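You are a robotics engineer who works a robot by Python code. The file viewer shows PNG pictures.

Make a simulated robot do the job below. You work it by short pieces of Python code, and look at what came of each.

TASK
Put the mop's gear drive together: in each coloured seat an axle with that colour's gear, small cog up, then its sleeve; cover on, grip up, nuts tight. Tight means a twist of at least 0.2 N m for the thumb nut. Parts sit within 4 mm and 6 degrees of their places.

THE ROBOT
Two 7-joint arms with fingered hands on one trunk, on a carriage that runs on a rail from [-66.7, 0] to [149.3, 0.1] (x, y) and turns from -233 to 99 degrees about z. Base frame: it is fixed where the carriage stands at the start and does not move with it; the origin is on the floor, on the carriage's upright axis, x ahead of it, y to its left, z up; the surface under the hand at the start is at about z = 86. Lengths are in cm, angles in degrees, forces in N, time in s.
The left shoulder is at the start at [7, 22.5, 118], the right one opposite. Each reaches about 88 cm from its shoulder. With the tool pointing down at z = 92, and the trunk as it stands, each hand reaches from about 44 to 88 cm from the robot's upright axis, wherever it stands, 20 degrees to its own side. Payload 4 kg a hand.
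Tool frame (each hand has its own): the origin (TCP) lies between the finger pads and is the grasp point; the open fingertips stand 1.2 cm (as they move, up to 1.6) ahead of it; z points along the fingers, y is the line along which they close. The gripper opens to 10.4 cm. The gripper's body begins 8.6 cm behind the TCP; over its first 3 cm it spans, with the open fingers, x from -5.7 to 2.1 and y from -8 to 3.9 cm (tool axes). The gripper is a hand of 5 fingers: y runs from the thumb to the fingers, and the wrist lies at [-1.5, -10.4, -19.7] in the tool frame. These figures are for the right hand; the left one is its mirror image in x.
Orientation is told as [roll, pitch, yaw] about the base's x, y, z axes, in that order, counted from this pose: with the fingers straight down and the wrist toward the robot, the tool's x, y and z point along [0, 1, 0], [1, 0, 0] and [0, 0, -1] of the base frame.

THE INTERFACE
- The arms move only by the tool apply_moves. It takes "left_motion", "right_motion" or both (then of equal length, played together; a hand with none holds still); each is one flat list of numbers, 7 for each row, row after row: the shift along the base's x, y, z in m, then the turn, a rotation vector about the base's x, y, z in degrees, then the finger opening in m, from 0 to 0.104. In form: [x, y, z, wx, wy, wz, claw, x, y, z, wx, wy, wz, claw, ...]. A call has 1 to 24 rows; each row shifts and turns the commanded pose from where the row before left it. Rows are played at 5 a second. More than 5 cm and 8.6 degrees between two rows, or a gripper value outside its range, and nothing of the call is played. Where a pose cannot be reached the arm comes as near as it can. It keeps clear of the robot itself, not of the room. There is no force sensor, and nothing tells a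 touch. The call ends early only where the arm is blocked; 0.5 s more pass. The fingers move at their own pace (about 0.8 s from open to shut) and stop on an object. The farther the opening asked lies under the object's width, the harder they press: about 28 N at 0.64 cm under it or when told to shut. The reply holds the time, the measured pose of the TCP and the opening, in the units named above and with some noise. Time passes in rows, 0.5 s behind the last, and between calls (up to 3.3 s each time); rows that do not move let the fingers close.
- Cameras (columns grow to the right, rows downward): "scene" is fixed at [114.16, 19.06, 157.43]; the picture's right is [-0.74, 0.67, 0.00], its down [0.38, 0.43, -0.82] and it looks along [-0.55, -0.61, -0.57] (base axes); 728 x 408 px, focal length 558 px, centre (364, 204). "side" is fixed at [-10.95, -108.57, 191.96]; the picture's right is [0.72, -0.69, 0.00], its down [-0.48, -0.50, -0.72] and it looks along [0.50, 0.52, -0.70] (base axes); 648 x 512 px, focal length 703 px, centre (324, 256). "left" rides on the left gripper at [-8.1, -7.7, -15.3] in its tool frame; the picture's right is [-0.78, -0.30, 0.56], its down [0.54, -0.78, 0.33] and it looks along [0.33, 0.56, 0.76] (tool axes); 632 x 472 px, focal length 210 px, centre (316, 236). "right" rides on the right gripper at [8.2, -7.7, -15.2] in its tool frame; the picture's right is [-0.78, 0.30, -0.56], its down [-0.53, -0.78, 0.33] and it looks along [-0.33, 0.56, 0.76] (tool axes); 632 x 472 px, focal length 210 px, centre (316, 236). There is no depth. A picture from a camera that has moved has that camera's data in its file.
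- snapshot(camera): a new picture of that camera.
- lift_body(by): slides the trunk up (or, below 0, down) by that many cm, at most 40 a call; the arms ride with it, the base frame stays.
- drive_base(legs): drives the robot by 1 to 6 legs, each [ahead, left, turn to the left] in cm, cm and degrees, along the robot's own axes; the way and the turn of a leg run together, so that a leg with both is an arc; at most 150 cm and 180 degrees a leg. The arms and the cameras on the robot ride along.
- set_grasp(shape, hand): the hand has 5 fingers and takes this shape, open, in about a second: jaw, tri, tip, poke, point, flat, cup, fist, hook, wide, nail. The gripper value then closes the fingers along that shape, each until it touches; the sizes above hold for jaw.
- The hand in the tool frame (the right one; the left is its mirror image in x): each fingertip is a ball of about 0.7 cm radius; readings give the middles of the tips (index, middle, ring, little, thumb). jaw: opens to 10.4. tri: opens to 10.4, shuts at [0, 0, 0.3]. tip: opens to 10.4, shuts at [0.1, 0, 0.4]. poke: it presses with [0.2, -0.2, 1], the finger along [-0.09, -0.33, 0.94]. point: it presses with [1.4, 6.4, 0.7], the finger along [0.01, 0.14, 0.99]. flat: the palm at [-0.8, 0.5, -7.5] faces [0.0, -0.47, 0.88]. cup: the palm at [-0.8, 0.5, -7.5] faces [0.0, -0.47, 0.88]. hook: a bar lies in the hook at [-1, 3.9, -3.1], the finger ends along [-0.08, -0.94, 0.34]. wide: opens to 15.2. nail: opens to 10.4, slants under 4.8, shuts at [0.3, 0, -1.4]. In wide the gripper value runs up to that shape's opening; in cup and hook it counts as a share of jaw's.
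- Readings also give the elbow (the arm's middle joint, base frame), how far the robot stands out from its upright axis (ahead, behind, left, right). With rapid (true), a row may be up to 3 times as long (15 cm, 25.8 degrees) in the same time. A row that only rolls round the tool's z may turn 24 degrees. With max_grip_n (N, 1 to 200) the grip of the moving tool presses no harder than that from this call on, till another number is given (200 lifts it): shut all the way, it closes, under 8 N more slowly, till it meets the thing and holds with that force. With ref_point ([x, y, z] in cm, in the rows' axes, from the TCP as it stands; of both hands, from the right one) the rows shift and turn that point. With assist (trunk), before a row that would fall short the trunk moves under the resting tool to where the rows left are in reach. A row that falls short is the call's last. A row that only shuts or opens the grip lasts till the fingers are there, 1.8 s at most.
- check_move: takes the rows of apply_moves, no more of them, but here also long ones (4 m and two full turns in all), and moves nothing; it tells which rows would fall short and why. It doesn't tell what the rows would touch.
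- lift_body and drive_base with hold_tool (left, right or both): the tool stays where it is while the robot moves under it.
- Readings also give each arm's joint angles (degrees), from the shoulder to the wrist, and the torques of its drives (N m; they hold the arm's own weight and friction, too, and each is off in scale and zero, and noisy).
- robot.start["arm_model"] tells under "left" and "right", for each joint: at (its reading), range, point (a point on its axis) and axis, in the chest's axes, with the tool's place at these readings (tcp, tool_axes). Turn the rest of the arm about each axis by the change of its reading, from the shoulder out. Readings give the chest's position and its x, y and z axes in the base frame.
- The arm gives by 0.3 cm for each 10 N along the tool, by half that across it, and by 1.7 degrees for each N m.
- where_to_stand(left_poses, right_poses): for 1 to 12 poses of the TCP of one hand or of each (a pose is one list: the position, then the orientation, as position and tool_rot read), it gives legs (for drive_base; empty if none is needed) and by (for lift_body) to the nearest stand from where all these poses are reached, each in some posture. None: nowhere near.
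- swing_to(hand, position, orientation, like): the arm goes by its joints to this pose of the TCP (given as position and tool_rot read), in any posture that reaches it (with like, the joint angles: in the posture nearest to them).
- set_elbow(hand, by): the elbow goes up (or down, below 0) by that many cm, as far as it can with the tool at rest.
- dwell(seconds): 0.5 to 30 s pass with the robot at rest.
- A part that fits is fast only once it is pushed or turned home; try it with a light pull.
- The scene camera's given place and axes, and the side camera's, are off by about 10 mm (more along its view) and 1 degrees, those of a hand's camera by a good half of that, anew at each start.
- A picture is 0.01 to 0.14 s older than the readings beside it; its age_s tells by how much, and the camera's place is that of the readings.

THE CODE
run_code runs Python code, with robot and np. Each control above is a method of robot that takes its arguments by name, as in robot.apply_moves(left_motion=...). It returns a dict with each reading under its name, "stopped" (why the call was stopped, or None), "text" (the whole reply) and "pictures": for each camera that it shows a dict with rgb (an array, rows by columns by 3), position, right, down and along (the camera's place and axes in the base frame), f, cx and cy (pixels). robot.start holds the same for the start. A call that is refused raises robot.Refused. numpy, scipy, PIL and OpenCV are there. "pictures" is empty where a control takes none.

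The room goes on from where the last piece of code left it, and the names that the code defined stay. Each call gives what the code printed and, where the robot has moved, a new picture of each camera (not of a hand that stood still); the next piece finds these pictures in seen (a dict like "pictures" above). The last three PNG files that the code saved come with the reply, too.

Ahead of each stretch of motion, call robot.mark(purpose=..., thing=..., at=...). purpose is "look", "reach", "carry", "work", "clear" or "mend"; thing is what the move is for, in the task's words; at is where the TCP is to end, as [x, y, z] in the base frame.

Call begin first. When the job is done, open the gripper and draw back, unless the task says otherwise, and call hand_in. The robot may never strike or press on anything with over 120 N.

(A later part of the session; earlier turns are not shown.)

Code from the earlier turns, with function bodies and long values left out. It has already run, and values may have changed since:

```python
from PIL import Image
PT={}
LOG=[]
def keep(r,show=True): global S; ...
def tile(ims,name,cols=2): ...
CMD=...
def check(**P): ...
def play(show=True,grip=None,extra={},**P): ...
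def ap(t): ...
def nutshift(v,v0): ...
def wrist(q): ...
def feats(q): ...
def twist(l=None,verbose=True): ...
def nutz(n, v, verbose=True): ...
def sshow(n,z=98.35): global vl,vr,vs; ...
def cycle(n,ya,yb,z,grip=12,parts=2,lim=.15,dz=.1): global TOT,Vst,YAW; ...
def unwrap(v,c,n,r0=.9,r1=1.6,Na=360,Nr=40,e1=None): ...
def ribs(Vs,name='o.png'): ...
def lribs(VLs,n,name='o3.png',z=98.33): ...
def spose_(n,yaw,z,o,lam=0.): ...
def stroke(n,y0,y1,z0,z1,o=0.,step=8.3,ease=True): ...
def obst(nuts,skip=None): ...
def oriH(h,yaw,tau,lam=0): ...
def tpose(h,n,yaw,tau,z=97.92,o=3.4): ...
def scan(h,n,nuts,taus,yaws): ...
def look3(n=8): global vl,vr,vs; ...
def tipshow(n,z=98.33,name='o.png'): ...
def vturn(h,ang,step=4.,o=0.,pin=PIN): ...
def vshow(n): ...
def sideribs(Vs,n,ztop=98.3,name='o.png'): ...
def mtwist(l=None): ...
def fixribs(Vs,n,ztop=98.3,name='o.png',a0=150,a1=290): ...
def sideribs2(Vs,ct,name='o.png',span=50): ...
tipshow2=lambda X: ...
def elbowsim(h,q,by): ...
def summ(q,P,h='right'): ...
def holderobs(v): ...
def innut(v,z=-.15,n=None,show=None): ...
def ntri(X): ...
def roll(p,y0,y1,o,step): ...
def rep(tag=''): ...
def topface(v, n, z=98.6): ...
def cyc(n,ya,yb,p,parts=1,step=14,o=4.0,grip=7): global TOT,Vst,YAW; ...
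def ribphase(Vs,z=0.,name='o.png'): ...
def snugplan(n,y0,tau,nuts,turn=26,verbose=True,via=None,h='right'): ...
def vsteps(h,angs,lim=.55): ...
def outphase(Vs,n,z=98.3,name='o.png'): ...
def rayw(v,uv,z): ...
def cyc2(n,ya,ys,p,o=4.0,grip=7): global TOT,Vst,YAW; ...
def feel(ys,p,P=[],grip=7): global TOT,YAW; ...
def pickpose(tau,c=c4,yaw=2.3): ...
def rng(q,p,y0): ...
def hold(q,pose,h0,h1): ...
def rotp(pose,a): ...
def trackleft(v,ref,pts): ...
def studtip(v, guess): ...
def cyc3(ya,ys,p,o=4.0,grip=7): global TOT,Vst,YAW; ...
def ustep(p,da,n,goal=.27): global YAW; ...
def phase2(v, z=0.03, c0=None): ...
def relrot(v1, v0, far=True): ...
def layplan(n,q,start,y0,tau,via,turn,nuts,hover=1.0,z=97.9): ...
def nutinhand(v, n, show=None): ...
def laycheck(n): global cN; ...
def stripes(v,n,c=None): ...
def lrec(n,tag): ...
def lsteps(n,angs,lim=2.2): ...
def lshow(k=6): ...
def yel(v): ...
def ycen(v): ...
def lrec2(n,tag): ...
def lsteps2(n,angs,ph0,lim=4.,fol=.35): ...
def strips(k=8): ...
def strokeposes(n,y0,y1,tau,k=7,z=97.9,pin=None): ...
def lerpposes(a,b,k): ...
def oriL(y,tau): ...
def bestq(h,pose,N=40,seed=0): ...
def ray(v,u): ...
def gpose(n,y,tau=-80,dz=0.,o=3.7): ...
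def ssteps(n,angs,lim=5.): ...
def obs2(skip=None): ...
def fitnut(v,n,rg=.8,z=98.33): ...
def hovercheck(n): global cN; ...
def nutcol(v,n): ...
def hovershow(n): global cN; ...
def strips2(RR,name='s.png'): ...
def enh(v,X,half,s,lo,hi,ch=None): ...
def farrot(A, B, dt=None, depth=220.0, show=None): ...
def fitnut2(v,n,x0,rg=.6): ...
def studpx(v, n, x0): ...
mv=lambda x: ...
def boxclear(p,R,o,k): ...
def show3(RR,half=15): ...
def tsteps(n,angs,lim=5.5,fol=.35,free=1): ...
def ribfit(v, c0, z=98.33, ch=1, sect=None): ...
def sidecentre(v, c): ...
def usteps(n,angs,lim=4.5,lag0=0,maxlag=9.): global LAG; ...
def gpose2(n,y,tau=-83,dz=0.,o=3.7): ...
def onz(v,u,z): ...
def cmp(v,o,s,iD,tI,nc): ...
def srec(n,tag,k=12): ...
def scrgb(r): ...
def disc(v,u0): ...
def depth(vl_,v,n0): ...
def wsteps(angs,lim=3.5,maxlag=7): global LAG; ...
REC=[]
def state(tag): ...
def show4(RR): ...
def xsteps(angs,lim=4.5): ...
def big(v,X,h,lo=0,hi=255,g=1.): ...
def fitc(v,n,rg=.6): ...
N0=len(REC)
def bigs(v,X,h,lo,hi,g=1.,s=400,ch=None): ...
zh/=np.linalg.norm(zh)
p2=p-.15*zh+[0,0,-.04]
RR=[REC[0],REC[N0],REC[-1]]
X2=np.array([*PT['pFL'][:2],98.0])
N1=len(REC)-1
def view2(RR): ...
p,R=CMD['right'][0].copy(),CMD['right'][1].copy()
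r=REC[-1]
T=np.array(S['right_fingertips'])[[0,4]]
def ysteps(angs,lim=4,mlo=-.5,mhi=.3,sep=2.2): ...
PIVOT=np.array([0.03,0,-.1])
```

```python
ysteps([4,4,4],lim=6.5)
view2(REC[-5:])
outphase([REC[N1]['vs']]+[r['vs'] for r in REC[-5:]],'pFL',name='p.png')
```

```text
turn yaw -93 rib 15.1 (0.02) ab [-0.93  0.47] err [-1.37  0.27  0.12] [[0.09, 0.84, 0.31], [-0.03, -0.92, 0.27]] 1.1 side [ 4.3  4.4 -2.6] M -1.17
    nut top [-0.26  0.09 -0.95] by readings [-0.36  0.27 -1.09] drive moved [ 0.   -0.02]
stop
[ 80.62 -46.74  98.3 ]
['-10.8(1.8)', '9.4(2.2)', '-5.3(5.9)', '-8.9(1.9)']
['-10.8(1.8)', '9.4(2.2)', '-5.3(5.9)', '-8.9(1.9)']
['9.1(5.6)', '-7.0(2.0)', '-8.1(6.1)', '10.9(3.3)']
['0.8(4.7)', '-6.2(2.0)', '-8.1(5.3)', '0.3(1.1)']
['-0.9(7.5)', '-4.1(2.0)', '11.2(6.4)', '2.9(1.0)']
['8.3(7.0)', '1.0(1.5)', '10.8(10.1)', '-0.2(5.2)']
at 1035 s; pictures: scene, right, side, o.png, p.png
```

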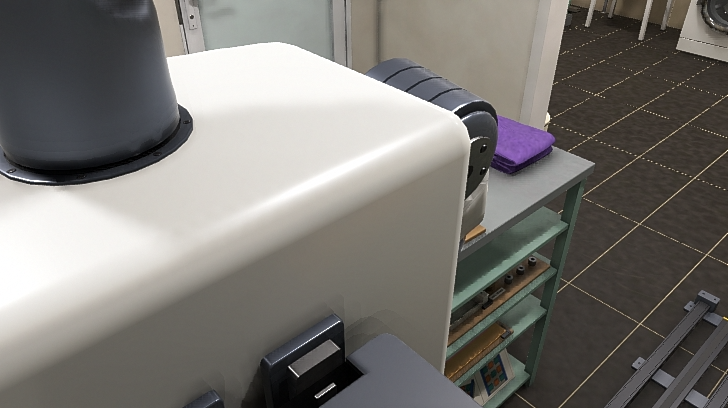

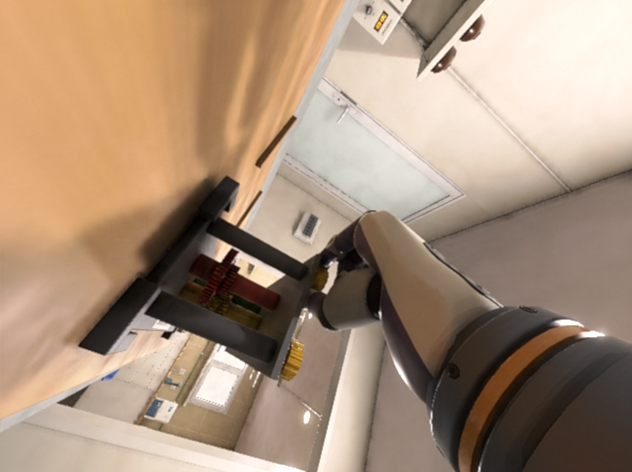

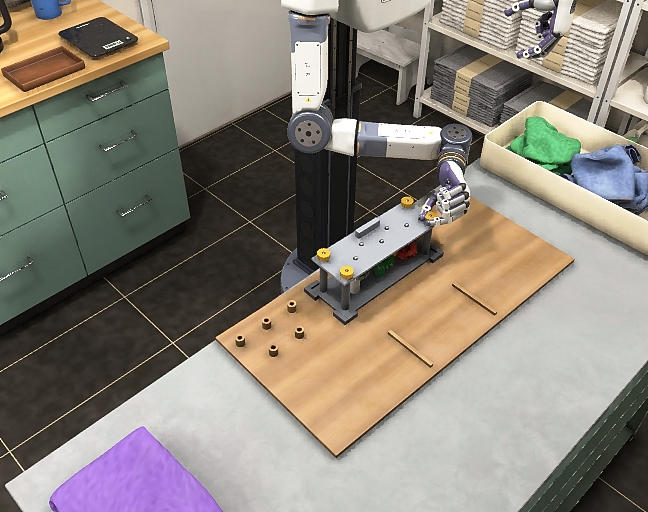

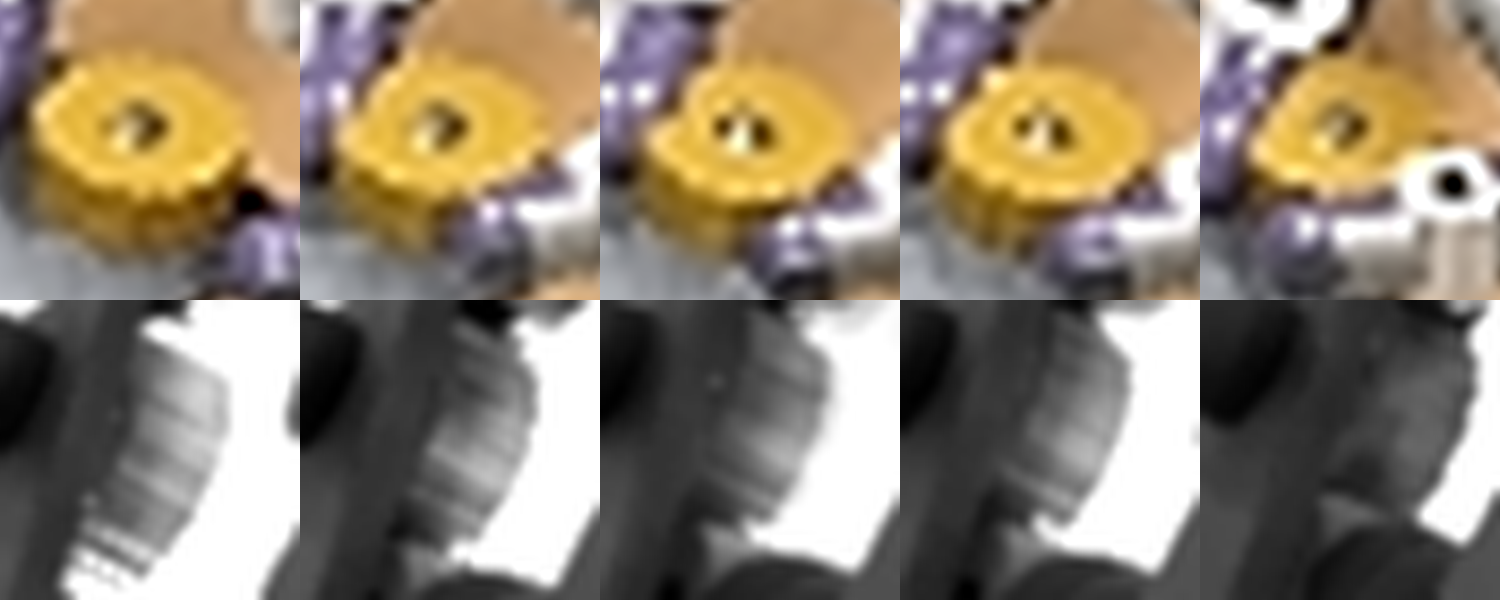

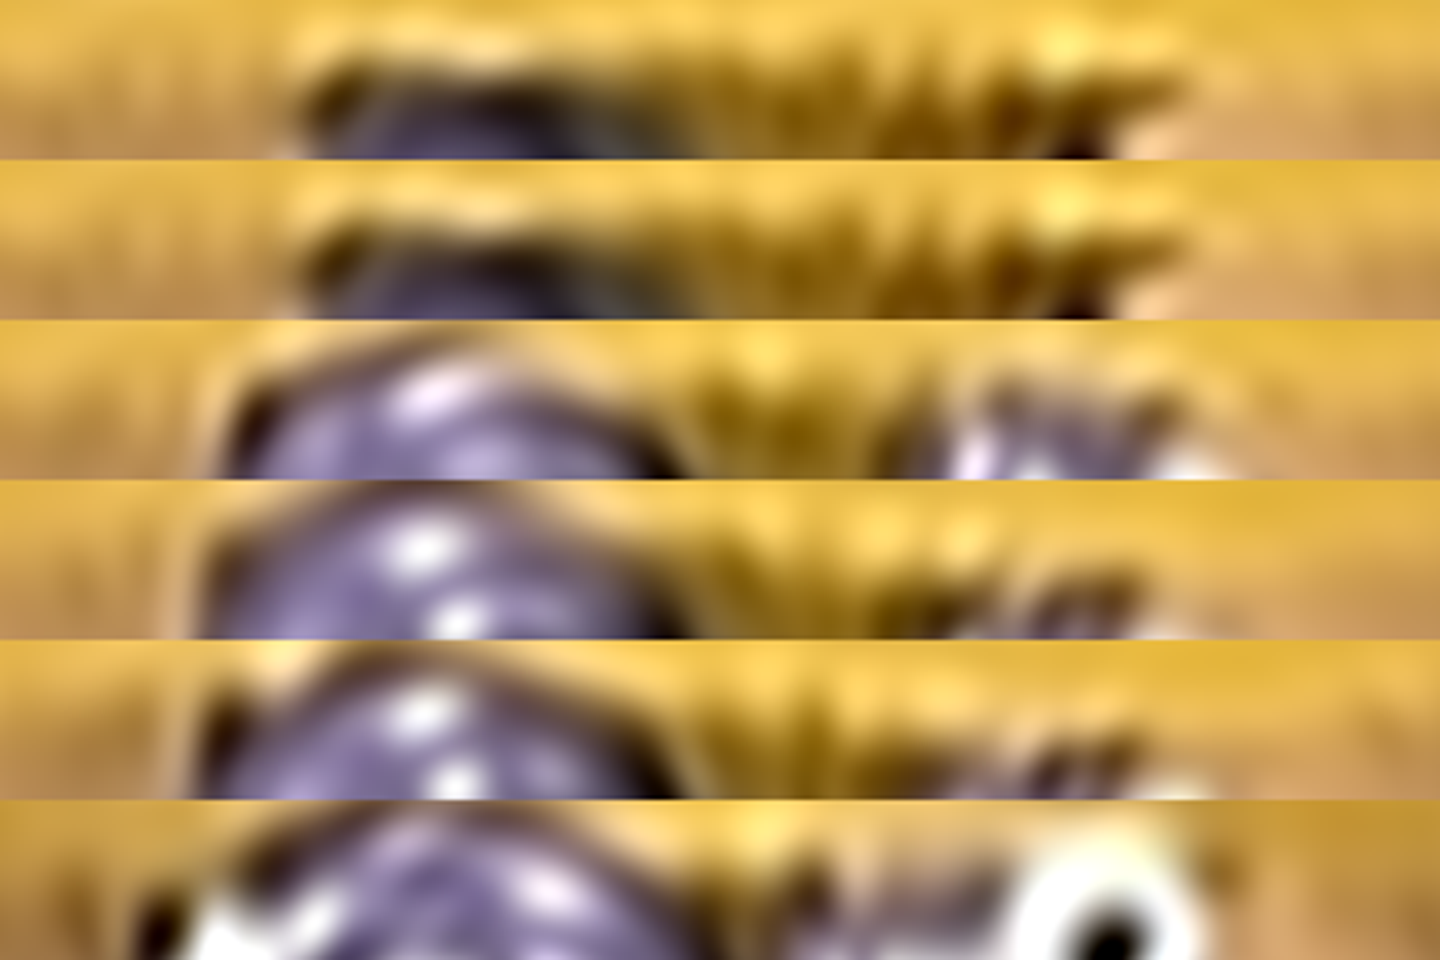

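```python
for i,L in enumerate(LOG):
    p_=np.array(L.get('right_position',[0,0,0]))
    if i>230 and p_[2]<100 and i<400:
        try: mz,fp=twist(L,False)
        except Exception as e: mz,fp=np.nan,np.zeros(3)
        T=np.array(L['right_fingertips'])
        print(i,p_.round(1).tolist(),np.round(L['right_tool_rot']).astype(int).tolist(),L['right_opening'],'tw %.2f'%mz,fp.round(0).astype(int).tolist(),T[[0,1,4]].round(1).tolist())
```

```text
.8, -0.2, -5.9], [-0.1, -1.8, 0.4]]
330 [78.0, -40.2, 98.6] [1, 0, -105] 4.05 tw 0.02 [0, 0, 0] [[-0.0, 2.7, 0.4], [-0.9, -0.4, -4.7], [0.0, -2.8, 0.3]]
331 [78.1, -40.2, 98.6] [1, 0, -105] 4.05 tw 0.06 [0, 0, 0] [[-0.0, 2.7, 0.4], [-0.9, -0.4, -4.7], [0.0, -2.8, 0.3]]
332 [78.0, -40.3, 98.6] [0, 0, 125] 2.15 tw 0.03 [0, 1, 0] [[-0.0, 1.8, 0.4], [-0.9, -0.3, -5.1], [-0.0, -1.9, 0.3]]
333 [78.0, -40.3, 98.6] [1, 0, -103] 1.98 tw 0.03 [0, 0, 0] [[0.0, 1.7, 0.4], [-0.8, -0.2, -5.8], [-0.0, -1.8, 0.3]]
334 [78.1, -40.2, 98.3] [0, 0, 124] 2.35 tw -0.06 [1, 1, 0] [[0.1, 1.8, 0.4], [-0.8, -0.3, -5.3], [0.0, -1.8, 0.2]]
335 [78.0, -40.1, 98.3] [1, 0, -103] 2.25 tw -0.02 [0, -1, 0] [[-0.0, 1.7, 0.4], [-0.8, -0.2, -5.8], [0.0, -1.8, 0.3]]
336 [78.0, -40.1, 98.3] [0, 0, 125] 2.32 tw -0.02 [0, 0, 0] [[-0.0, 1.7, 0.4], [-1.0, -0.3, -5.2], [-0.0, -1.8, 0.3]]
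337 [78.1, -40.2, 98.3] [1, 0, 10] 2.2 tw -0.04 [-1, 1, 0] [[-0.0, 1.7, 0.4], [-0.9, -0.2, -5.8], [-0.0, -1.8, 0.3]]
338 [78.0, -40.2, 98.3] [1, 0, -103] 2.18 tw 0.04 [0, 1, 0] [[-0.0, 1.7, 0.4], [-0.9, -0.2, -5.8], [0.1, -1.9, 0.3]]
339 [78.0, -40.2, 98.4] [1, 0, -103] 4.1 tw 0.03 [0, 0, 0] [[-0.0, 2.7, 0.4], [-0.8, -0.4, -4.8], [0.0, -2.7, 0.2]]
340 [78.0, -40.2, 98.5] [1, 0, -103] 4.1 tw 0.05 [0, 0, 0] [[-0.0, 2.7, 0.4], [-0.8, -0.4, -4.8], [0.0, -2.7, 0.2]]
341 [78.0, -40.1, 98.3] [1, 0, 125] 2.02 tw -0.01 [0, -2, 1] [[0.0, 1.7, 0.5], [-0.9, -0.4, -5.3], [0.0, -1.9, 0.2]]
342 [78.0, -40.3, 98.5] [1, 0, 45] 2.03 tw 0.02 [0, -1, 1] [[-0.0, 1.7, 0.4], [-0.7, -0.3, -5.9], [0.0, -1.9, 0.3]]
343 [78.0, -40.3, 98.5] [1, 0, 20] 2.03 tw -0.08 [1, -1, 0] [[-0.0, 1.7, 0.4], [-0.7, -0.3, -5.9], [0.0, -1.9, 0.3]]
344 [78.0, -40.3, 98.5] [1, 0, 0] 1.99 tw 0.05 [-1, -2, 1] [[-0.0, 1.7, 0.4], [-0.7, -0.3, -5.9], [0.0, -1.9, 0.2]]
345 [78.0, -40.3, 98.4] [1, 0, -20] 1.99 tw -0.04 [0, -1, 1] [[-0.0, 1.7, 0.4], [-0.7, -0.3, -5.9], [0.0, -1.9, 0.2]]
346 [78.0, -40.3, 98.4] [0, 0, -40] 2.09 tw -0.04 [0, -1, 0] [[0.1, 1.6, 0.4], [-0.7, -0.3, -5.9], [0.0, -1.9, 0.2]]
347 [78.0, -40.3, 98.4] [1, 0, -60] 2.09 tw 0.01 [-1, 0, 0] [[0.1, 1.6, 0.4], [-0.7, -0.3, -5.9], [0.0, -1.9, 0.2]]
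348 [78.0, -40.2, 98.4] [1, 0, -80] 2.09 tw 0.09 [-1, -1, 1] [[0.1, 1.6, 0.4], [-0.7, -0.3, -5.9], [-0.0, -1.9, 0.2]]
349 [77.9, -40.3, 98.5] [0, 0, -100] 2.04 tw 0.16 [-1, -1, 1] [[0.1, 1.6, 0.4], [-0.7, -0.3, -5.9], [-0.1, -1.9, 0.2]]
350 [78.0, -40.2, 98.4] [0, 0, -100] 4.0 tw 0.00 [0, 0, 0] [[0.0, 2.6, 0.4], [-0.9, -0.3, -4.8], [-0.0, -2.8, 0.2]]
351 [78.0, -39.9, 99.4] [-62, 0, 15] 4.0 tw 0.07 [0, 0, 0] [[0.0, 2.6, 0.4], [-0.9, -0.4, -4.8], [-0.0, -2.8, 0.2]]
352 [78.1, -39.9, 98.2] [-62, 0, 15] 4.0 tw 0.05 [0, 0, 0] [[0.0, 2.6, 0.4], [-0.9, -0.4, -4.8], [-0.0, -2.8, 0.2]]
353 [78.1, -39.9, 98.0] [-63, 0, 15] 2.25 tw 0.11 [0, 1, 0] [[0.0, 1.5, 0.2], [-0.8, -0.4, -5.0], [0.0, -1.9, 0.2]]
354 [78.2, -39.8, 98.2] [-62, -1, 7] 1.88 tw -0.00 [0, -1, 0] [[0.1, 1.5, 0.3], [-0.8, -0.4, -5.8], [-0.1, -1.9, 0.4]]
355 [78.2, -40.1, 98.0] [-62, 0, -1] 1.87 tw 0.06 [3, 1, -1] [[0.1, 1.5, 0.3], [-0.9, -0.3, -5.8], [-0.1, -1.8, 0.2]]
356 [78.2, -40.1, 98.0] [-62, 0, -9] 1.84 tw 0.02 [3, 1, -1] [[0.2, 1.4, 0.3], [-0.9, -0.3, -5.8], [-0.1, -1.8, 0.2]]
357 [78.1, -39.8, 98.0] [-62, 0, -9] 3.96 tw 0.03 [0, 0, 0] [[0.0, 2.6, 0.4], [-1.0, -0.4, -4.8], [-0.0, -2.9, 0.3]]
358 [78.0, -40.3, 98.5] [1, 0, -25] 3.95 tw 0.00 [0, 0, 0] [[0.0, 2.6, 0.4], [-0.9, -0.4, -4.7], [-0.0, -2.9, 0.3]]
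359 [78.0, -40.1, 98.4] [1, 0, -25] 2.25 tw 0.02 [0, 1, 0] [[0.1, 1.5, 0.4], [-0.9, -0.4, -5.0], [-0.1, -1.8, 0.3]]
360 [78.0, -40.1, 98.4] [1, 0, -30] 2.05 tw 0.10 [-1, 0, 0] [[0.2, 1.6, 0.4], [-0.9, -0.3, -5.7], [-0.1, -1.8, 0.4]]
361 [78.1, -40.0, 98.4] [1, 0, -35] 2.07 tw 0.06 [-1, 0, 0] [[0.2, 1.6, 0.4], [-0.8, -0.2, -5.9], [-0.1, -1.8, 0.3]]
362 [78.3, -40.0, 98.4] [1, 0, -40] 2.1 tw 0.12 [-4, -1, 1] [[0.0, 1.6, 0.3], [-0.8, -0.2, -5.9], [0.2, -1.7, 0.3]]
363 [78.3, -40.0, 98.4] [1, 0, -45] 2.02 tw 0.16 [-5, 0, 0] [[-0.0, 1.6, 0.4], [-0.9, -0.3, -5.9], [0.1, -1.6, 0.1]]
364 [78.1, -40.1, 98.4] [1, 0, -45] 3.64 tw 0.04 [0, 0, 0] [[0.0, 2.5, 0.5], [-0.8, -0.4, -4.8], [-0.0, -2.5, 0.2]]
365 [78.0, -40.2, 98.3] [1, 0, -45] 2.28 tw 0.02 [0, 0, 0] [[0.2, 1.6, 0.4], [-0.8, -0.2, -5.2], [0.2, -1.8, 0.1]]
366 [78.2, -40.2, 98.4] [1, 0, -65] 2.21 tw 0.03 [-1, -1, 0] [[0.1, 1.6, 0.4], [-0.8, -0.2, -5.9], [-0.4, -1.8, 0.2]]
367 [77.7, -40.6, 98.4] [0, 0, -85] 2.17 tw 0.05 [3, 0, 0] [[0.1, 1.6, 0.4], [-0.8, -0.2, -5.9], [-0.3, -1.8, 0.2]]
368 [77.7, -40.6, 98.4] [0, 0, -85] 2.17 tw 0.11 [4, -1, 0] [[0.1, 1.5, 0.3], [-0.8, -0.2, -5.9], [-0.3, -1.8, 0.2]]
369 [77.7, -40.6, 98.4] [0, 0, -85] 2.17 tw 0.12 [4, 0, 0] [[0.1, 1.5, 0.3], [-0.8, -0.2, -5.9], [-0.3, -1.8, 0.2]]
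370 [77.7, -40.6, 98.4] [0, 0, -85] 2.17 tw 0.14 [4, 0, 0] [[0.1, 1.5, 0.3], [-0.8, -0.2, -5.9], [-0.3, -1.8, 0.2]]
371 [78.0, -40.4, 98.5] [0, 0, -85] 3.8 tw -0.01 [0, 0, 0] [[-0.0, 2.5, 0.4], [-0.9, -0.3, -4.8], [-0.0, -2.7, 0.4]]
372 [78.2, -39.9, 99.1] [-79, 0, 8] 3.69 tw 0.01 [0, 0, 0] [[0.2, 2.4, 0.4], [-0.9, -0.4, -4.7], [0.0, -2.6, 0.4]]
373 [78.1, -39.8, 97.9] [-79, 0, 8] 3.69 tw 0.02 [0, 0, 0] [[0.2, 2.4, 0.4], [-0.9, -0.4, -4.7], [0.0, -2.6, 0.4]]
374 [78.4, -39.3, 98.1] [-80, 0, 8] 0.89 tw 0.14 [0, -4, 2] [[0.3, 0.0, -0.1], [-0.9, -0.5, -4.9], [-0.4, 0.8, -0.4]]
375 [78.2, -39.0, 98.2] [-80, -1, 2] 0.0 tw 0.11 [4, -5, 2] [[0.2, 0.1, 0.3], [-1.0, -0.4, -4.8], [-0.4, -0.1, 0.2]]
376 [78.2, -38.2, 99.7] [-80, 0, 2] 3.64 tw 0.05 [0, 0, 0] [[0.0, 2.4, 0.4], [-0.9, -0.5, -4.7], [-0.0, -2.6, 0.2]]
377 [78.6, -40.6, 97.9] [-80, 0, 8] 3.69 tw 0.03 [0, 0, 0] [[0.0, 2.4, 0.4], [-0.9, -0.5, -4.7], [-0.0, -2.6, 0.2]]
378 [78.2, -40.6, 98.0] [-80, 0, 8] 2.06 tw 0.02 [-1, 0, 0] [[0.0, 1.6, 0.4], [-1.0, -0.3, -5.2], [-0.0, -1.7, 0.2]]
379 [78.3, -40.6, 98.0] [-80, 0, 2] 1.93 tw -0.03 [0, 0, 0] [[-0.0, 1.6, 0.3], [-0.8, -0.2, -5.7], [0.0, -1.6, 0.4]]
380 [78.4, -40.5, 97.9] [-80, 0, -4] 1.93 tw -0.09 [0, 1, 0] [[0.1, 1.6, 0.2], [-0.8, -0.2, -5.7], [0.0, -1.6, 0.4]]
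381 [78.4, -40.5, 98.0] [-80, 0, -10] 1.85 tw 0.00 [0, 1, -1] [[0.2, 1.7, 0.4], [-0.8, -0.2, -5.7], [0.1, -1.6, 0.3]]
382 [78.4, -40.7, 98.2] [-80, 0, -16] 1.96 tw -0.08 [2, 2, -1] [[0.3, 1.6, 0.4], [-0.8, -0.2, -5.7], [0.1, -1.6, 0.2]]
383 [78.4, -40.8, 98.2] [-80, 0, -22] 1.97 tw -0.06 [2, 1, -1] [[0.3, 1.6, 0.4], [-0.8, -0.2, -5.7], [0.1, -1.6, 0.2]]
384 [78.4, -40.7, 98.2] [-80, 0, -28] 1.96 tw 0.02 [3, 1, -1] [[0.3, 1.6, 0.4], [-0.8, -0.2, -5.7], [0.3, -1.6, 0.2]]
385 [78.4, -40.8, 98.2] [-79, 0, -34] 1.95 tw -0.01 [3, 0, 0] [[0.3, 1.5, 0.4], [-0.8, -0.2, -5.7], [0.3, -1.6, 0.2]]
386 [78.4, -40.8, 98.2] [-80, 0, -40] 1.95 tw 0.06 [3, 2, -1] [[0.3, 1.5, 0.4], [-0.8, -0.2, -5.7], [0.3, -1.7, 0.3]]
387 [78.4, -40.8, 98.2] [-80, 0, -46] 1.98 tw -0.01 [3, 2, -1] [[0.4, 1.4, 0.4], [-0.8, -0.2, -5.7], [0.3, -1.8, 0.3]]
388 [78.4, -40.8, 98.2] [-80, 0, -52] 1.92 tw 0.07 [3, 2, -1] [[0.4, 1.4, 0.3], [-0.8, -0.2, -5.7], [0.2, -1.7, 0.4]]
389 [78.2, -40.6, 98.2] [-79, 0, -57] 1.91 tw 0.11 [4, 2, -1] [[0.4, 1.4, 0.3], [-0.8, -0.2, -5.7], [0.3, -1.6, 0.3]]
390 [78.2, -40.6, 98.2] [-80, 0, -62] 1.92 tw 0.11 [4, 2, -1] [[0.4, 1.4, 0.3], [-0.8, -0.2, -5.7], [0.3, -1.6, 0.3]]
391 [78.6, -40.7, 98.0] [-80, 0, -62] 3.89 tw -0.03 [0, 0, 0] [[0.2, 2.6, 0.3], [-0.8, -0.4, -4.8], [0.0, -2.7, 0.3]]
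394 [78.5, -47.1, 99.3] [-80, 0, -79] 3.89 tw 0.03 [0, 0, 0] [[0.0, 2.6, 0.4], [-0.8, -0.4, -4.8], [0.0, -2.7, 0.3]]
395 [78.4, -46.9, 98.0] [-80, 0, -79] 3.89 tw 0.01 [0, 0, 0] [[0.0, 2.6, 0.4], [-0.8, -0.4, -4.8], [0.0, -2.7, 0.3]]
396 [78.3, -47.0, 97.9] [-80, 0, -79] 1.82 tw 0.02 [1, 1, 0] [[-0.0, 1.6, 0.3], [-0.8, -0.5, -5.5], [0.0, -1.7, 0.3]]
397 [78.3, -47.0, 97.9] [-80, 0, -85] 1.72 tw -0.00 [1, 1, -1] [[0.0, 1.5, 0.4], [-0.8, -0.2, -5.8], [0.0, -1.7, 0.3]]
398 [78.1, -47.0, 97.9] [-80, 0, -91] 1.68 tw 0.11 [2, 0, 0] [[-0.0, 1.5, 0.3], [-0.8, -0.3, -5.9], [0.0, -1.6, 0.3]]
399 [78.0, -47.0, 97.9] [-80, 0, -97] 1.68 tw 0.01 [2, 0, 0] [[-0.0, 1.4, 0.3], [-0.8, -0.3, -5.9], [-0.0, -1.5, 0.3]]
at 1035 s; pictures: none, as the robot has not moved
```

```python
def pl(a,b):
  for i in range(a,b):
    L=LOG[i];p_=np.array(L.get('right_position',[0,0,0]))
    if p_[2]<99.3:
        try: mz,fp=twist(L,False)
        except Exception as e: mz,fp=np.nan,np.zeros(3)
        T=np.array(L['right_fingertips'])
        print(i,*p_.round(1),'|',*np.round(L['right_tool_rot']).astype(int),'|',L['right_opening'],'tw %.2f M %.2f|'%(mz,mtwist(L)),*fp.round(0).astype(int),'|',*T[0].round(1),',',*T[1].round(0).astype(int),',',*T[4].round(1))
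pl(215,330)
```

```text
0.08 M 0.95| -8 -3 2 | 0.8 0.9 0.2 , -1 1 0 , 1.1 -0.1 -0.2
234 78.0 -46.4 98.1 | -63 0 12 | 3.61 tw -0.01 M -0.00| 0 0 0 | 0.0 2.5 0.4 , -1 0 -5 , 0.0 -2.7 0.3
235 78.0 -46.4 98.0 | -63 0 12 | 1.7 tw -0.03 M -0.02| 0 0 0 | -0.0 1.6 0.4 , -1 0 -6 , 0.1 -1.8 0.3
236 78.0 -46.3 98.0 | -63 0 4 | 1.64 tw 0.09 M 0.34| 0 -1 1 | -0.0 1.5 0.3 , -1 0 -6 , 0.1 -1.8 0.3
237 78.2 -46.4 98.0 | -62 -1 -4 | 1.64 tw -0.04 M 0.47| 0 -2 1 | -0.0 1.5 0.3 , -1 0 -6 , -0.1 -1.8 0.3
238 78.2 -46.4 98.1 | -63 0 -13 | 1.63 tw 0.04 M 0.81| -2 -3 2 | -0.0 1.5 0.3 , -1 0 -6 , -0.1 -1.8 0.3
239 78.0 -46.3 98.1 | -62 0 -14 | 3.69 tw 0.00 M -0.01| 0 0 0 | -0.0 2.6 0.4 , -1 0 -5 , -0.0 -2.6 0.3
240 50.8 -52.5 91.2 | 0 0 5 | 3.81 tw 0.04 M 0.05| 0 0 0 | 0.0 2.7 0.4 , -1 0 -5 , -0.0 -2.7 0.2
241 50.8 -52.6 88.5 | 0 0 5 | 3.8 tw -0.01 M 0.05| -1 0 0 | 0.0 2.7 0.4 , -1 0 -5 , -0.0 -2.7 0.2
242 50.8 -52.5 88.5 | 0 0 5 | 1.95 tw -0.03 M -0.06| 0 -1 1 | 0.0 1.6 0.5 , -1 0 -5 , 0.0 -1.9 0.3
246 54.4 -46.6 98.5 | 0 0 100 | 1.93 tw 0.00 M 0.05| -1 -1 1 | 0.0 1.6 0.5 , -1 0 -6 , 0.0 -1.9 0.3
247 54.5 -46.6 98.6 | 1 0 -126 | 2.08 tw 0.05 M -0.02| 0 -3 1 | -0.1 1.6 0.4 , -1 0 -6 , 0.1 -1.7 0.2
248 54.4 -46.5 98.6 | 0 0 105 | 1.89 tw 0.04 M -0.01| 0 0 0 | 0.0 1.6 0.4 , -1 0 -5 , -0.0 -1.8 0.3
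249 54.3 -46.7 98.6 | 0 0 -136 | 1.78 tw -0.05 M -0.01| -1 -1 1 | 0.0 1.6 0.5 , -1 0 -6 , 0.1 -1.7 0.3
250 54.4 -46.4 98.4 | 0 0 105 | 1.68 tw 0.01 M 0.01| 0 -2 1 | 0.2 1.6 0.5 , -1 0 -5 , 0.1 -2.0 0.3
251 54.4 -46.7 98.4 | 0 0 -135 | 2.17 tw 0.08 M 0.00| 1 -1 0 | 0.1 1.6 0.4 , -1 0 -6 , 0.1 -1.9 0.2
252 54.4 -46.6 98.4 | 0 0 104 | 2.17 tw 0.00 M 0.05| 0 1 0 | 0.0 1.7 0.4 , -1 0 -5 , 0.0 -2.0 0.3
253 54.4 -46.6 98.4 | 0 0 -135 | 2.06 tw 0.02 M -0.08| 1 0 0 | 0.1 1.7 0.4 , -1 0 -6 , 0.1 -1.8 0.3
254 54.5 -46.5 98.3 | 0 0 105 | 2.1 tw 0.02 M -0.01| 0 0 0 | -0.0 1.5 0.4 , -1 0 -5 , -0.0 -1.9 0.3
255 54.5 -46.6 98.4 | 0 0 -135 | 1.87 tw -0.01 M -0.00| 0 -1 1 | 0.0 1.7 0.4 , -1 0 -6 , -0.0 -1.7 0.3
256 54.4 -46.7 98.3 | 0 0 25 | 2.52 tw 0.13 M 0.04| 1 0 0 | 0.1 1.8 0.3 , -1 0 -5 , 0.1 -1.9 0.3
257 54.6 -46.6 98.3 | 0 0 -55 | 2.19 tw -0.00 M -0.11| 1 0 0 | -0.0 1.8 0.4 , -1 0 -6 , -0.0 -1.8 0.2
258 54.6 -46.6 98.3 | 0 0 -135 | 2.2 tw -0.01 M 0.15| -2 -1 1 | -0.0 1.8 0.4 , -1 0 -6 , 0.0 -1.8 0.3
259 54.4 -46.6 98.5 | 0 0 45 | 2.08 tw -0.01 M -0.13| 1 0 0 | 0.1 1.6 0.4 , -1 0 -6 , -0.0 -2.0 0.3
260 54.6 -46.5 98.5 | 1 0 -15 | 2.06 tw 0.04 M 0.08| 0 0 0 | 0.1 1.8 0.4 , -1 0 -6 , -0.2 -1.9 0.3
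261 55.4 -46.4 98.5 | 1 0 -75 | 1.91 tw 0.18 M 1.20| -10 1 0 | 0.1 1.4 0.3 , -1 0 -6 , 0.2 -1.7 0.2
262 54.4 -46.5 98.3 | 0 0 -75 | 3.87 tw -0.03 M -0.05| 0 0 0 | -0.0 2.6 0.4 , -1 0 -5 , -0.0 -2.7 0.2
264 54.7 -46.4 98.1 | -63 0 -25 | 3.87 tw 0.02 M 0.01| 0 0 0 | -0.0 2.6 0.4 , -1 0 -5 , -0.0 -2.7 0.2
265 54.6 -46.4 98.0 | -63 0 -25 | 1.55 tw -0.03 M -0.02| 1 0 0 | 0.1 1.5 0.4 , -1 0 -5 , 0.0 -1.8 0.4
266 54.7 -46.3 98.0 | -63 0 -32 | 1.47 tw -0.00 M 0.12| 0 -1 0 | 0.1 1.5 0.4 , -1 0 -6 , 0.0 -1.8 0.3
267 54.8 -46.4 98.0 | -63 0 -41 | 1.47 tw -0.07 M 0.32| -1 -1 1 | 0.1 1.5 0.4 , -1 0 -6 , -0.1 -1.8 0.3
268 54.8 -46.5 98.1 | -62 0 -48 | 1.44 tw 0.13 M 0.45| 0 -2 1 | 0.1 1.5 0.4 , -1 0 -6 , -0.1 -1.8 0.3
269 54.8 -46.5 98.1 | -63 -1 -56 | 1.5 tw 0.11 M 0.61| 0 -3 1 | 0.1 1.5 0.4 , -1 0 -6 , 0.0 -2.0 0.2
270 55.2 -46.3 98.1 | -62 0 -65 | 1.51 tw 0.18 M 0.92| -2 -3 2 | 0.1 1.5 0.4 , -1 0 -6 , 0.3 -1.6 0.3
271 55.6 -46.3 98.2 | -62 0 -73 | 1.35 tw 0.12 M 1.54| -6 -5 3 | 0.2 1.2 0.3 , -1 0 -6 , 0.4 -1.1 0.0
272 54.8 -46.4 98.2 | -63 0 -73 | 4.08 tw -0.00 M 0.01| 0 0 0 | 0.0 2.7 0.5 , -1 0 -5 , 0.0 -2.8 0.3
273 40.7 -68.6 90.9 | 0 0 -75 | 4.01 tw 0.03 M 0.04| 0 0 0 | 0.0 2.7 0.5 , -1 0 -5 , 0.0 -2.8 0.3
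274 40.8 -68.9 88.4 | 0 0 -75 | 4.03 tw 0.05 M 0.08| 0 0 0 | 0.0 2.7 0.5 , -1 0 -5 , 0.0 -2.8 0.3
275 40.8 -68.9 88.3 | 0 0 -75 | 2.21 tw 0.05 M 0.09| 0 0 0 | 0.1 1.6 0.4 , -1 0 -5 , 0.0 -2.0 0.3
280 54.3 -40.2 98.5 | 0 0 88 | 1.85 tw -0.04 M -0.00| -1 -1 0 | -0.0 1.7 0.4 , -1 0 -6 , 0.0 -2.0 0.3
281 54.5 -40.2 98.7 | 1 0 -130 | 1.95 tw 0.03 M -0.04| 0 -2 1 | 0.1 1.7 0.4 , -1 0 -6 , 0.1 -1.9 0.3
282 54.4 -40.1 98.6 | 0 0 104 | 2.0 tw 0.01 M -0.02| 0 -1 0 | -0.0 1.7 0.4 , -1 0 -5 , 0.0 -1.9 0.3
283 54.4 -40.2 98.5 | 1 0 -130 | 1.91 tw -0.03 M -0.12| 1 -1 1 | -0.0 1.7 0.4 , -1 0 -6 , 0.0 -1.8 0.4
284 54.4 -40.2 98.6 | 0 0 105 | 1.97 tw 0.01 M -0.05| 0 -1 0 | 0.2 1.6 0.4 , -1 0 -5 , 0.0 -2.0 0.2
285 54.2 -40.2 98.5 | 0 0 -130 | 1.85 tw -0.01 M -0.04| 0 -1 1 | 0.1 1.7 0.6 , -1 0 -6 , 0.0 -1.9 0.3
286 54.6 -40.1 98.4 | 0 0 105 | 2.27 tw 0.02 M 0.00| 0 0 0 | 0.1 1.8 0.4 , -1 0 -5 , 0.0 -1.8 0.4
287 54.3 -40.2 98.4 | 1 0 -130 | 2.2 tw 0.04 M 0.03| 0 0 0 | -0.0 1.8 0.3 , -1 0 -6 , 0.2 -1.8 0.2
288 54.4 -40.1 98.4 | 0 0 105 | 2.17 tw -0.01 M 0.00| 0 -1 0 | 0.0 1.5 0.4 , -1 0 -5 , 0.0 -2.0 0.3
289 54.4 -40.3 98.4 | 1 0 -130 | 2.1 tw 0.06 M 0.06| 0 -1 1 | 0.0 1.7 0.4 , -1 0 -6 , 0.1 -1.9 0.2
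290 54.5 -40.2 98.5 | 0 0 104 | 2.1 tw 0.02 M -0.01| 0 0 0 | 0.0 1.6 0.4 , -1 0 -5 , 0.0 -1.9 0.3
291 54.4 -40.1 98.4 | 0 0 -13 | 1.98 tw 0.02 M -0.06| 1 -1 0 | 0.0 1.6 0.4 , -1 0 -6 , 0.0 -1.9 0.3
292 54.4 -40.2 98.4 | 0 0 -130 | 2.01 tw 0.05 M 0.07| 0 -1 1 | 0.0 1.7 0.4 , -1 0 -6 , 0.1 -1.8 0.3
293 54.6 -40.2 98.5 | 0 0 55 | 1.85 tw -0.05 M -0.18| 1 -1 0 | 0.0 1.7 0.4 , -1 0 -6 , 0.0 -1.9 0.3
294 54.5 -40.3 98.4 | 0 0 30 | 1.89 tw -0.00 M -0.17| 2 0 0 | 0.0 1.6 0.3 , -1 0 -6 , 0.0 -1.9 0.3
295 54.5 -40.3 98.4 | 1 0 4 | 1.92 tw 0.02 M -0.03| 0 0 0 | 0.0 1.6 0.3 , -1 0 -6 , 0.0 -1.9 0.3
296 54.5 -40.3 98.4 | 0 0 -21 | 1.91 tw 0.04 M 0.01| 0 0 0 | 0.1 1.6 0.4 , -1 0 -6 , 0.0 -1.9 0.3
297 54.6 -40.1 98.4 | 0 0 -45 | 1.91 tw 0.13 M 0.17| 0 0 0 | 0.1 1.6 0.4 , -1 0 -6 , 0.0 -1.9 0.3
298 54.6 -40.2 98.4 | 0 0 -60 | 1.94 tw 0.15 M 0.31| -2 0 0 | 0.1 1.6 0.4 , -1 0 -6 , -0.1 -1.9 0.2
299 54.5 -40.1 98.5 | 0 0 -60 | 3.91 tw -0.02 M -0.02| 0 0 0 | -0.0 2.6 0.4 , -1 0 -5 , 0.0 -2.5 0.3
301 54.3 -40.1 98.1 | -63 -1 -15 | 3.94 tw 0.07 M 0.06| 0 0 0 | -0.0 2.6 0.4 , -1 0 -5 , 0.0 -2.5 0.3
302 54.5 -40.0 98.0 | -63 -1 -15 | 1.87 tw -0.00 M 0.16| 0 -1 0 | 0.0 1.6 0.3 , -1 0 -5 , -0.1 -1.8 0.3
303 54.6 -40.0 98.0 | -63 0 -22 | 1.84 tw 0.09 M 0.30| -1 -1 1 | 0.0 1.5 0.3 , -1 0 -6 , -0.1 -1.8 0.3
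304 54.6 -40.0 98.0 | -63 0 -31 | 1.83 tw 0.07 M 0.20| -1 -1 0 | 0.0 1.5 0.3 , -1 0 -6 , -0.1 -1.8 0.3
305 54.6 -40.2 98.0 | -62 -1 -39 | 1.83 tw 0.08 M 0.44| -1 -2 1 | 0.0 1.5 0.3 , -1 0 -6 , -0.1 -2.0 0.3
306 54.9 -39.8 98.0 | -63 0 -47 | 1.67 tw 0.02 M 0.79| -2 -3 2 | 0.0 1.5 0.3 , -1 0 -6 , 0.0 -1.8 0.3
307 55.1 -39.9 98.2 | -63 0 -54 | 1.63 tw 0.09 M 0.95| -4 -3 2 | 0.0 1.4 0.4 , -1 0 -6 , 0.0 -1.8 0.3
308 54.6 -40.1 98.2 | -63 0 -55 | 3.98 tw -0.01 M -0.02| 0 0 0 | 0.0 2.7 0.4 , -1 0 -5 , 0.1 -2.8 0.4
311 92.8 -71.4 90.8 | 0 0 2 | 3.98 tw 0.08 M 0.14| -1 0 0 | 0.0 2.7 0.4 , -1 0 -5 , 0.1 -2.8 0.4
312 92.8 -71.4 87.6 | 0 0 2 | 3.98 tw 0.05 M 0.08| 0 0 0 | 0.0 2.7 0.4 , -1 0 -5 , 0.1 -2.8 0.4
313 92.8 -71.4 87.6 | 0 0 2 | 2.35 tw 0.01 M -0.00| 0 0 0 | 0.0 1.8 0.3 , -1 0 -5 , 0.0 -1.8 0.3
318 78.0 -39.8 98.9 | -89 0 -4 | 2.38 tw 0.08 M 0.03| 0 0 0 | 0.0 1.8 0.3 , -1 0 -6 , 0.0 -1.7 0.3
319 78.0 -39.8 98.3 | -89 0 -4 | 2.38 tw 0.08 M 0.07| -1 0 0 | 0.0 1.8 0.3 , -1 0 -6 , 0.1 -1.7 0.3
320 78.0 -39.8 98.3 | -89 0 -4 | 4.12 tw 0.01 M -0.00| 0 0 0 | -0.0 2.8 0.4 , -1 0 -5 , 0.0 -2.7 0.3
323 78.0 -40.1 98.6 | 0 0 120 | 2.05 tw -0.02 M -0.09| 1 0 0 | 0.1 1.7 0.4 , -1 0 -5 , 0.0 -1.8 0.2
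324 78.1 -40.2 98.6 | 0 0 10 | 2.05 tw -0.02 M -0.07| 0 0 0 | 0.0 1.6 0.4 , -1 0 -6 , 0.1 -2.0 0.3
325 78.1 -40.3 98.4 | 1 0 -105 | 2.11 tw 0.07 M -0.00| 1 -1 0 | 0.0 1.6 0.4 , -1 0 -6 , -0.0 -1.9 0.2
326 78.1 -40.3 98.5 | 0 0 125 | 2.01 tw -0.03 M -0.01| 0 0 0 | 0.0 1.7 0.4 , -1 0 -5 , -0.1 -1.9 0.4
327 78.0 -40.3 98.5 | 1 0 -105 | 2.12 tw 0.05 M -0.11| 2 0 0 | 0.0 1.7 0.4 , -1 0 -6 , 0.1 -1.9 0.3
328 78.1 -40.2 98.5 | 0 0 125 | 2.21 tw 0.00 M -0.14| 1 1 -1 | 0.0 1.9 0.4 , -1 0 -6 , -0.1 -1.8 0.4
329 78.0 -40.2 98.5 | 1 0 -105 | 1.97 tw -0.06 M -0.12| 1 1 -1 | 0.1 1.7 0.4 , -1 0 -6 , -0.1 -1.8 0.4
at 1035 s; pictures: none, as the robot has not moved
```

```python
pl(396,462)
```

```text
396 78.3 -47.0 97.9 | -80 0 -79 | 1.82 tw 0.02 M -0.23| 1 1 0 | -0.0 1.6 0.3 , -1 -1 -5 , 0.0 -1.7 0.3
397 78.3 -47.0 97.9 | -80 0 -85 | 1.72 tw -0.00 M -0.27| 1 1 -1 | 0.0 1.5 0.4 , -1 0 -6 , 0.0 -1.7 0.3
398 78.1 -47.0 97.9 | -80 0 -91 | 1.68 tw 0.11 M -0.07| 2 0 0 | -0.0 1.5 0.3 , -1 0 -6 , 0.0 -1.6 0.3
399 78.0 -47.0 97.9 | -80 0 -97 | 1.68 tw 0.01 M -0.17| 2 0 0 | -0.0 1.4 0.3 , -1 0 -6 , -0.0 -1.5 0.3
400 78.4 -46.9 98.0 | -80 0 -97 | 3.82 tw 0.02 M -0.03| 0 0 0 | 0.0 2.6 0.4 , -1 0 -5 , -0.1 -2.6 0.3
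404 54.9 -46.8 99.3 | -78 0 98 | 3.79 tw 0.02 M 0.03| 0 0 0 | 0.0 2.6 0.4 , -1 0 -5 , -0.1 -2.6 0.3
405 54.9 -46.8 98.0 | -78 0 98 | 3.79 tw -0.02 M -0.04| 0 0 0 | 0.0 2.6 0.4 , -1 0 -5 , -0.1 -2.6 0.3
406 54.9 -46.9 98.0 | -78 0 98 | 1.88 tw 0.11 M -0.04| 1 0 0 | -0.0 1.6 0.5 , -1 0 -5 , 0.0 -1.6 0.2
407 54.9 -46.9 98.0 | -78 0 92 | 1.72 tw -0.02 M -0.14| 0 1 0 | 0.1 1.5 0.4 , -1 0 -6 , -0.0 -1.7 0.2
408 55.1 -46.7 98.1 | -78 0 86 | 1.73 tw 0.07 M -0.11| 0 0 0 | 0.1 1.4 0.4 , -1 0 -6 , -0.0 -1.7 0.2
409 55.0 -46.9 98.2 | -78 0 80 | 2.07 tw -0.10 M -0.27| 4 1 -1 | 0.6 1.2 0.3 , -1 0 -6 , 0.1 -1.4 0.0
410 54.9 -46.8 97.9 | -78 0 80 | 3.64 tw -0.01 M 0.03| 0 0 0 | 0.1 2.5 0.3 , -1 0 -5 , -0.1 -2.6 0.3
412 54.6 -40.5 97.9 | -80 0 76 | 3.64 tw 0.02 M 0.02| 0 0 0 | 0.1 2.5 0.3 , -1 0 -5 , -0.1 -2.6 0.3
413 54.7 -40.3 97.8 | -80 0 76 | 2.13 tw 0.04 M 0.08| 0 0 0 | -0.0 1.8 0.4 , -1 0 -5 , -0.0 -2.0 0.3
414 55.0 -40.3 97.9 | -80 0 70 | 1.88 tw -0.03 M -0.41| 1 2 -1 | -0.0 1.5 0.3 , -1 0 -6 , 0.0 -1.7 0.3
415 54.8 -40.2 98.0 | -80 0 65 | 1.78 tw -0.31 M -0.00| 0 0 0 | 0.7 0.8 0.2 , -1 0 -6 , -0.1 -1.6 0.3
419 56.2 -40.3 99.2 | -80 0 8 | 3.63 tw 0.05 M -0.02| 0 0 0 | 0.0 2.4 0.4 , -1 0 -5 , -0.0 -2.8 0.3
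420 56.2 -40.4 98.1 | -80 0 8 | 3.63 tw 0.03 M -0.02| 0 0 0 | 0.0 2.4 0.4 , -1 0 -5 , -0.0 -2.8 0.3
421 56.2 -40.8 97.9 | -80 0 8 | 1.88 tw 0.03 M -0.43| 1 2 -1 | 0.0 1.4 0.3 , -1 0 -6 , 0.0 -1.5 0.2
422 56.2 -40.8 98.1 | -80 0 3 | 1.87 tw 0.03 M -0.43| 1 2 -1 | 0.2 1.3 0.3 , -1 0 -6 , 0.0 -1.5 0.2
423 56.1 -41.0 98.3 | -80 0 -2 | 1.48 tw 0.09 M -0.97| 5 3 -2 | 0.4 0.4 0.0 , -1 0 -6 , 0.1 -0.7 -0.0
425 55.8 -40.1 97.8 | -83 0 -10 | 3.58 tw 0.03 M -0.06| 0 0 0 | 0.1 2.5 0.4 , -1 0 -5 , -0.2 -2.6 0.3
426 55.9 -40.3 97.8 | -83 0 -10 | 1.74 tw 0.02 M -0.01| 1 0 0 | 0.1 1.4 0.4 , -1 0 -5 , -0.1 -1.8 0.3
427 55.8 -40.4 97.8 | -83 0 -14 | 1.67 tw 0.05 M 0.03| 0 0 0 | 0.0 1.5 0.3 , -1 0 -6 , -0.0 -1.7 0.2
428 55.7 -40.4 97.8 | -83 0 -18 | 1.62 tw 0.05 M 0.03| 1 0 0 | 0.0 1.5 0.3 , -1 0 -6 , -0.0 -1.7 0.2
429 55.7 -40.4 97.8 | -83 0 -22 | 1.62 tw 0.01 M -0.17| 1 1 0 | 0.0 1.5 0.3 , -1 0 -6 , -0.0 -1.7 0.2
430 55.7 -40.4 97.8 | -83 0 -27 | 1.61 tw -0.04 M 0.02| 1 0 0 | 0.0 1.5 0.3 , -1 0 -6 , -0.0 -1.7 0.2
431 55.7 -40.4 97.8 | -83 0 -32 | 1.61 tw -0.01 M -0.21| 1 1 0 | 0.0 1.5 0.3 , -1 0 -6 , -0.0 -1.7 0.2
432 55.7 -40.4 97.8 | -83 0 -37 | 1.61 tw -0.02 M -0.10| -1 0 0 | 0.0 1.5 0.3 , -1 0 -6 , -0.0 -1.7 0.2
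433 55.7 -40.4 97.8 | -83 0 -42 | 1.61 tw -0.10 M -0.20| 1 1 0 | 0.0 1.5 0.3 , -1 0 -6 , -0.0 -1.7 0.2
434 55.5 -40.3 97.8 | -83 0 -47 | 1.61 tw 0.05 M -0.20| 1 1 0 | 0.0 1.5 0.3 , -1 0 -6 , -0.0 -1.7 0.2
435 55.5 -40.3 97.8 | -83 0 -52 | 1.61 tw 0.01 M -0.02| 1 0 0 | 0.0 1.5 0.3 , -1 0 -6 , -0.0 -1.7 0.2
436 55.5 -40.2 97.9 | -82 0 -57 | 1.48 tw -0.06 M -0.21| 5 0 -1 | 0.0 1.1 0.3 , -1 0 -6 , 0.1 -1.5 0.2
437 55.9 -40.2 97.9 | -83 0 -57 | 3.86 tw -0.09 M -0.04| 2 0 0 | 0.0 2.6 0.4 , -1 0 -5 , 0.0 -2.7 0.2
442 55.6 -46.6 97.8 | -83 0 100 | 3.81 tw 0.03 M 0.07| 1 0 0 | 0.0 2.5 0.4 , -1 0 -5 , 0.0 -2.7 0.2
443 55.4 -46.5 97.8 | -83 0 100 | 1.43 tw -0.04 M 0.77| 1 -3 2 | -0.0 1.5 0.5 , -1 0 -5 , 0.1 -1.8 0.3
446 57.1 -45.8 98.0 | -83 0 100 | 3.67 tw -0.01 M 0.00| 0 0 0 | -0.0 2.6 0.4 , -1 0 -5 , -0.0 -2.6 0.3
447 57.3 -45.8 98.0 | -83 0 100 | 1.91 tw 0.06 M 0.09| 0 0 0 | -0.0 1.5 0.4 , -1 0 -5 , -0.0 -1.8 0.2
448 57.3 -45.9 98.0 | -83 0 100 | 1.6 tw 0.03 M 0.06| 0 0 0 | 0.2 1.1 0.3 , -1 0 -6 , 0.0 -1.3 0.2
449 57.3 -45.8 97.9 | -83 0 96 | 1.52 tw 0.09 M -0.00| 0 0 0 | 0.1 1.1 0.4 , -1 0 -6 , 0.0 -1.3 0.2
450 57.3 -45.8 97.9 | -83 0 92 | 1.52 tw 0.03 M 0.04| 0 0 0 | 0.1 1.1 0.3 , -1 0 -6 , 0.0 -1.3 0.2
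451 57.3 -45.9 97.9 | -82 0 87 | 1.51 tw 0.10 M -0.00| 0 0 0 | 0.1 1.1 0.3 , -1 0 -6 , 0.0 -1.3 0.2
452 57.4 -46.0 97.9 | -83 1 82 | 1.51 tw -0.01 M 0.06| 0 0 0 | 0.1 1.1 0.3 , -1 0 -6 , 0.0 -1.3 0.2
453 57.4 -46.0 97.9 | -83 0 77 | 1.51 tw 0.03 M 0.10| 0 0 0 | 0.1 1.1 0.3 , -1 0 -6 , 0.0 -1.3 0.2
454 57.4 -46.0 97.9 | -83 0 72 | 1.48 tw 0.07 M 0.06| 0 0 0 | 0.1 1.1 0.3 , -1 0 -6 , 0.0 -1.3 0.2
455 57.3 -45.9 97.9 | -83 0 100 | 3.6 tw 0.07 M 0.02| 0 0 0 | -0.0 2.5 0.4 , -1 0 -5 , -0.0 -2.5 0.3
456 57.3 -46.1 97.8 | -83 0 100 | 2.02 tw 0.10 M 0.07| 1 0 0 | -0.0 1.7 0.4 , -1 0 -5 , -0.1 -2.0 0.3
457 57.4 -46.0 98.0 | -83 0 100 | 1.59 tw -0.02 M -0.21| 1 1 0 | -0.0 1.3 0.3 , -1 0 -5 , 0.0 -1.2 0.2
458 57.5 -45.9 97.8 | -83 0 96 | 1.6 tw 0.05 M -0.48| 1 2 -1 | 0.1 1.2 0.3 , -1 0 -6 , 0.0 -1.0 0.2
459 57.5 -45.9 97.8 | -83 0 91 | 1.53 tw 0.09 M -0.55| 1 2 -1 | 0.1 1.2 0.3 , -1 0 -6 , -0.0 -1.2 0.2
460 57.4 -46.0 98.0 | -83 0 86 | 1.52 tw 0.03 M -0.59| 1 2 -1 | 0.1 1.1 0.3 , -1 0 -6 , 0.0 -1.2 0.2
461 57.1 -46.0 98.0 | -83 0 86 | 3.88 tw 0.05 M -0.00| 0 0 0 | 0.0 2.5 0.2 , -1 0 -5 , 0.0 -2.6 0.4
at 1035 s; pictures: none, as the robot has not moved
```

```python
robot.mark(purpose="mend",thing="thumb nut",at=[80.65,-46.75,97.8])
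p,R=CMD['right'][0].copy(),CMD['right'][1].copy()
P=vturn('right',-8,step=4,o=3.2,pin=PIVOT)
zh=P[-1][1][:,2]*[1,1,0];zh/=np.linalg.norm(zh)
P=[(p,R,3.2)]+[(a[0]-.12*zh*(k+1)/len(P),a[1],3.2) for k,a in enumerate(P)]
play(right=P,show=False);state('open')
RR=[REC[0],REC[N0],REC[N1],REC[-1]]
tile([bigs(r['vs'],X2,9,0,255) for r in RR]+[bigs(r['v'],X2,19,10,180,ch=0) for r in RR],'o.png',cols=len(RR))
outphase([r['vs'] for r in RR[2:]],'pFL',name='p.png')
for n in ('pFL','pNL'):
    print(n,[(fitc(r['vs'],n,.3)[:2].round(2).tolist()) for r in RR])
```

```text
open yaw -85 rib 11.8 (0.02) ab [-0.37  0.21] err [-0.62  0.21 -0.06] [[-0.02, 2.22, 0.39], [0.0, -2.4, 0.42]] 3.41 side [-0. -0.  0.] M 0.02
    nut top [-0.47 -0.07  0.03] by readings [-0.49  0.26 -0.13] drive moved [0.   0.01]
[ 80.62 -46.74  98.3 ]
['-10.8(1.8)', '9.4(2.2)', '-5.3(5.9)', '-8.9(1.9)']
['9.0(3.5)', '9.0(1.8)', '-7.5(7.5)', '-8.9(1.5)']
pFL [[80.46, -46.88], [80.58, -46.9], [80.6, -46.76], [80.6, -46.78]]
pNL [[80.77, -40.5], [80.85, -40.52], [80.87, -40.4], [80.89, -40.4]]
at 1037 s; pictures: scene, right, side, o.png, p.png
```

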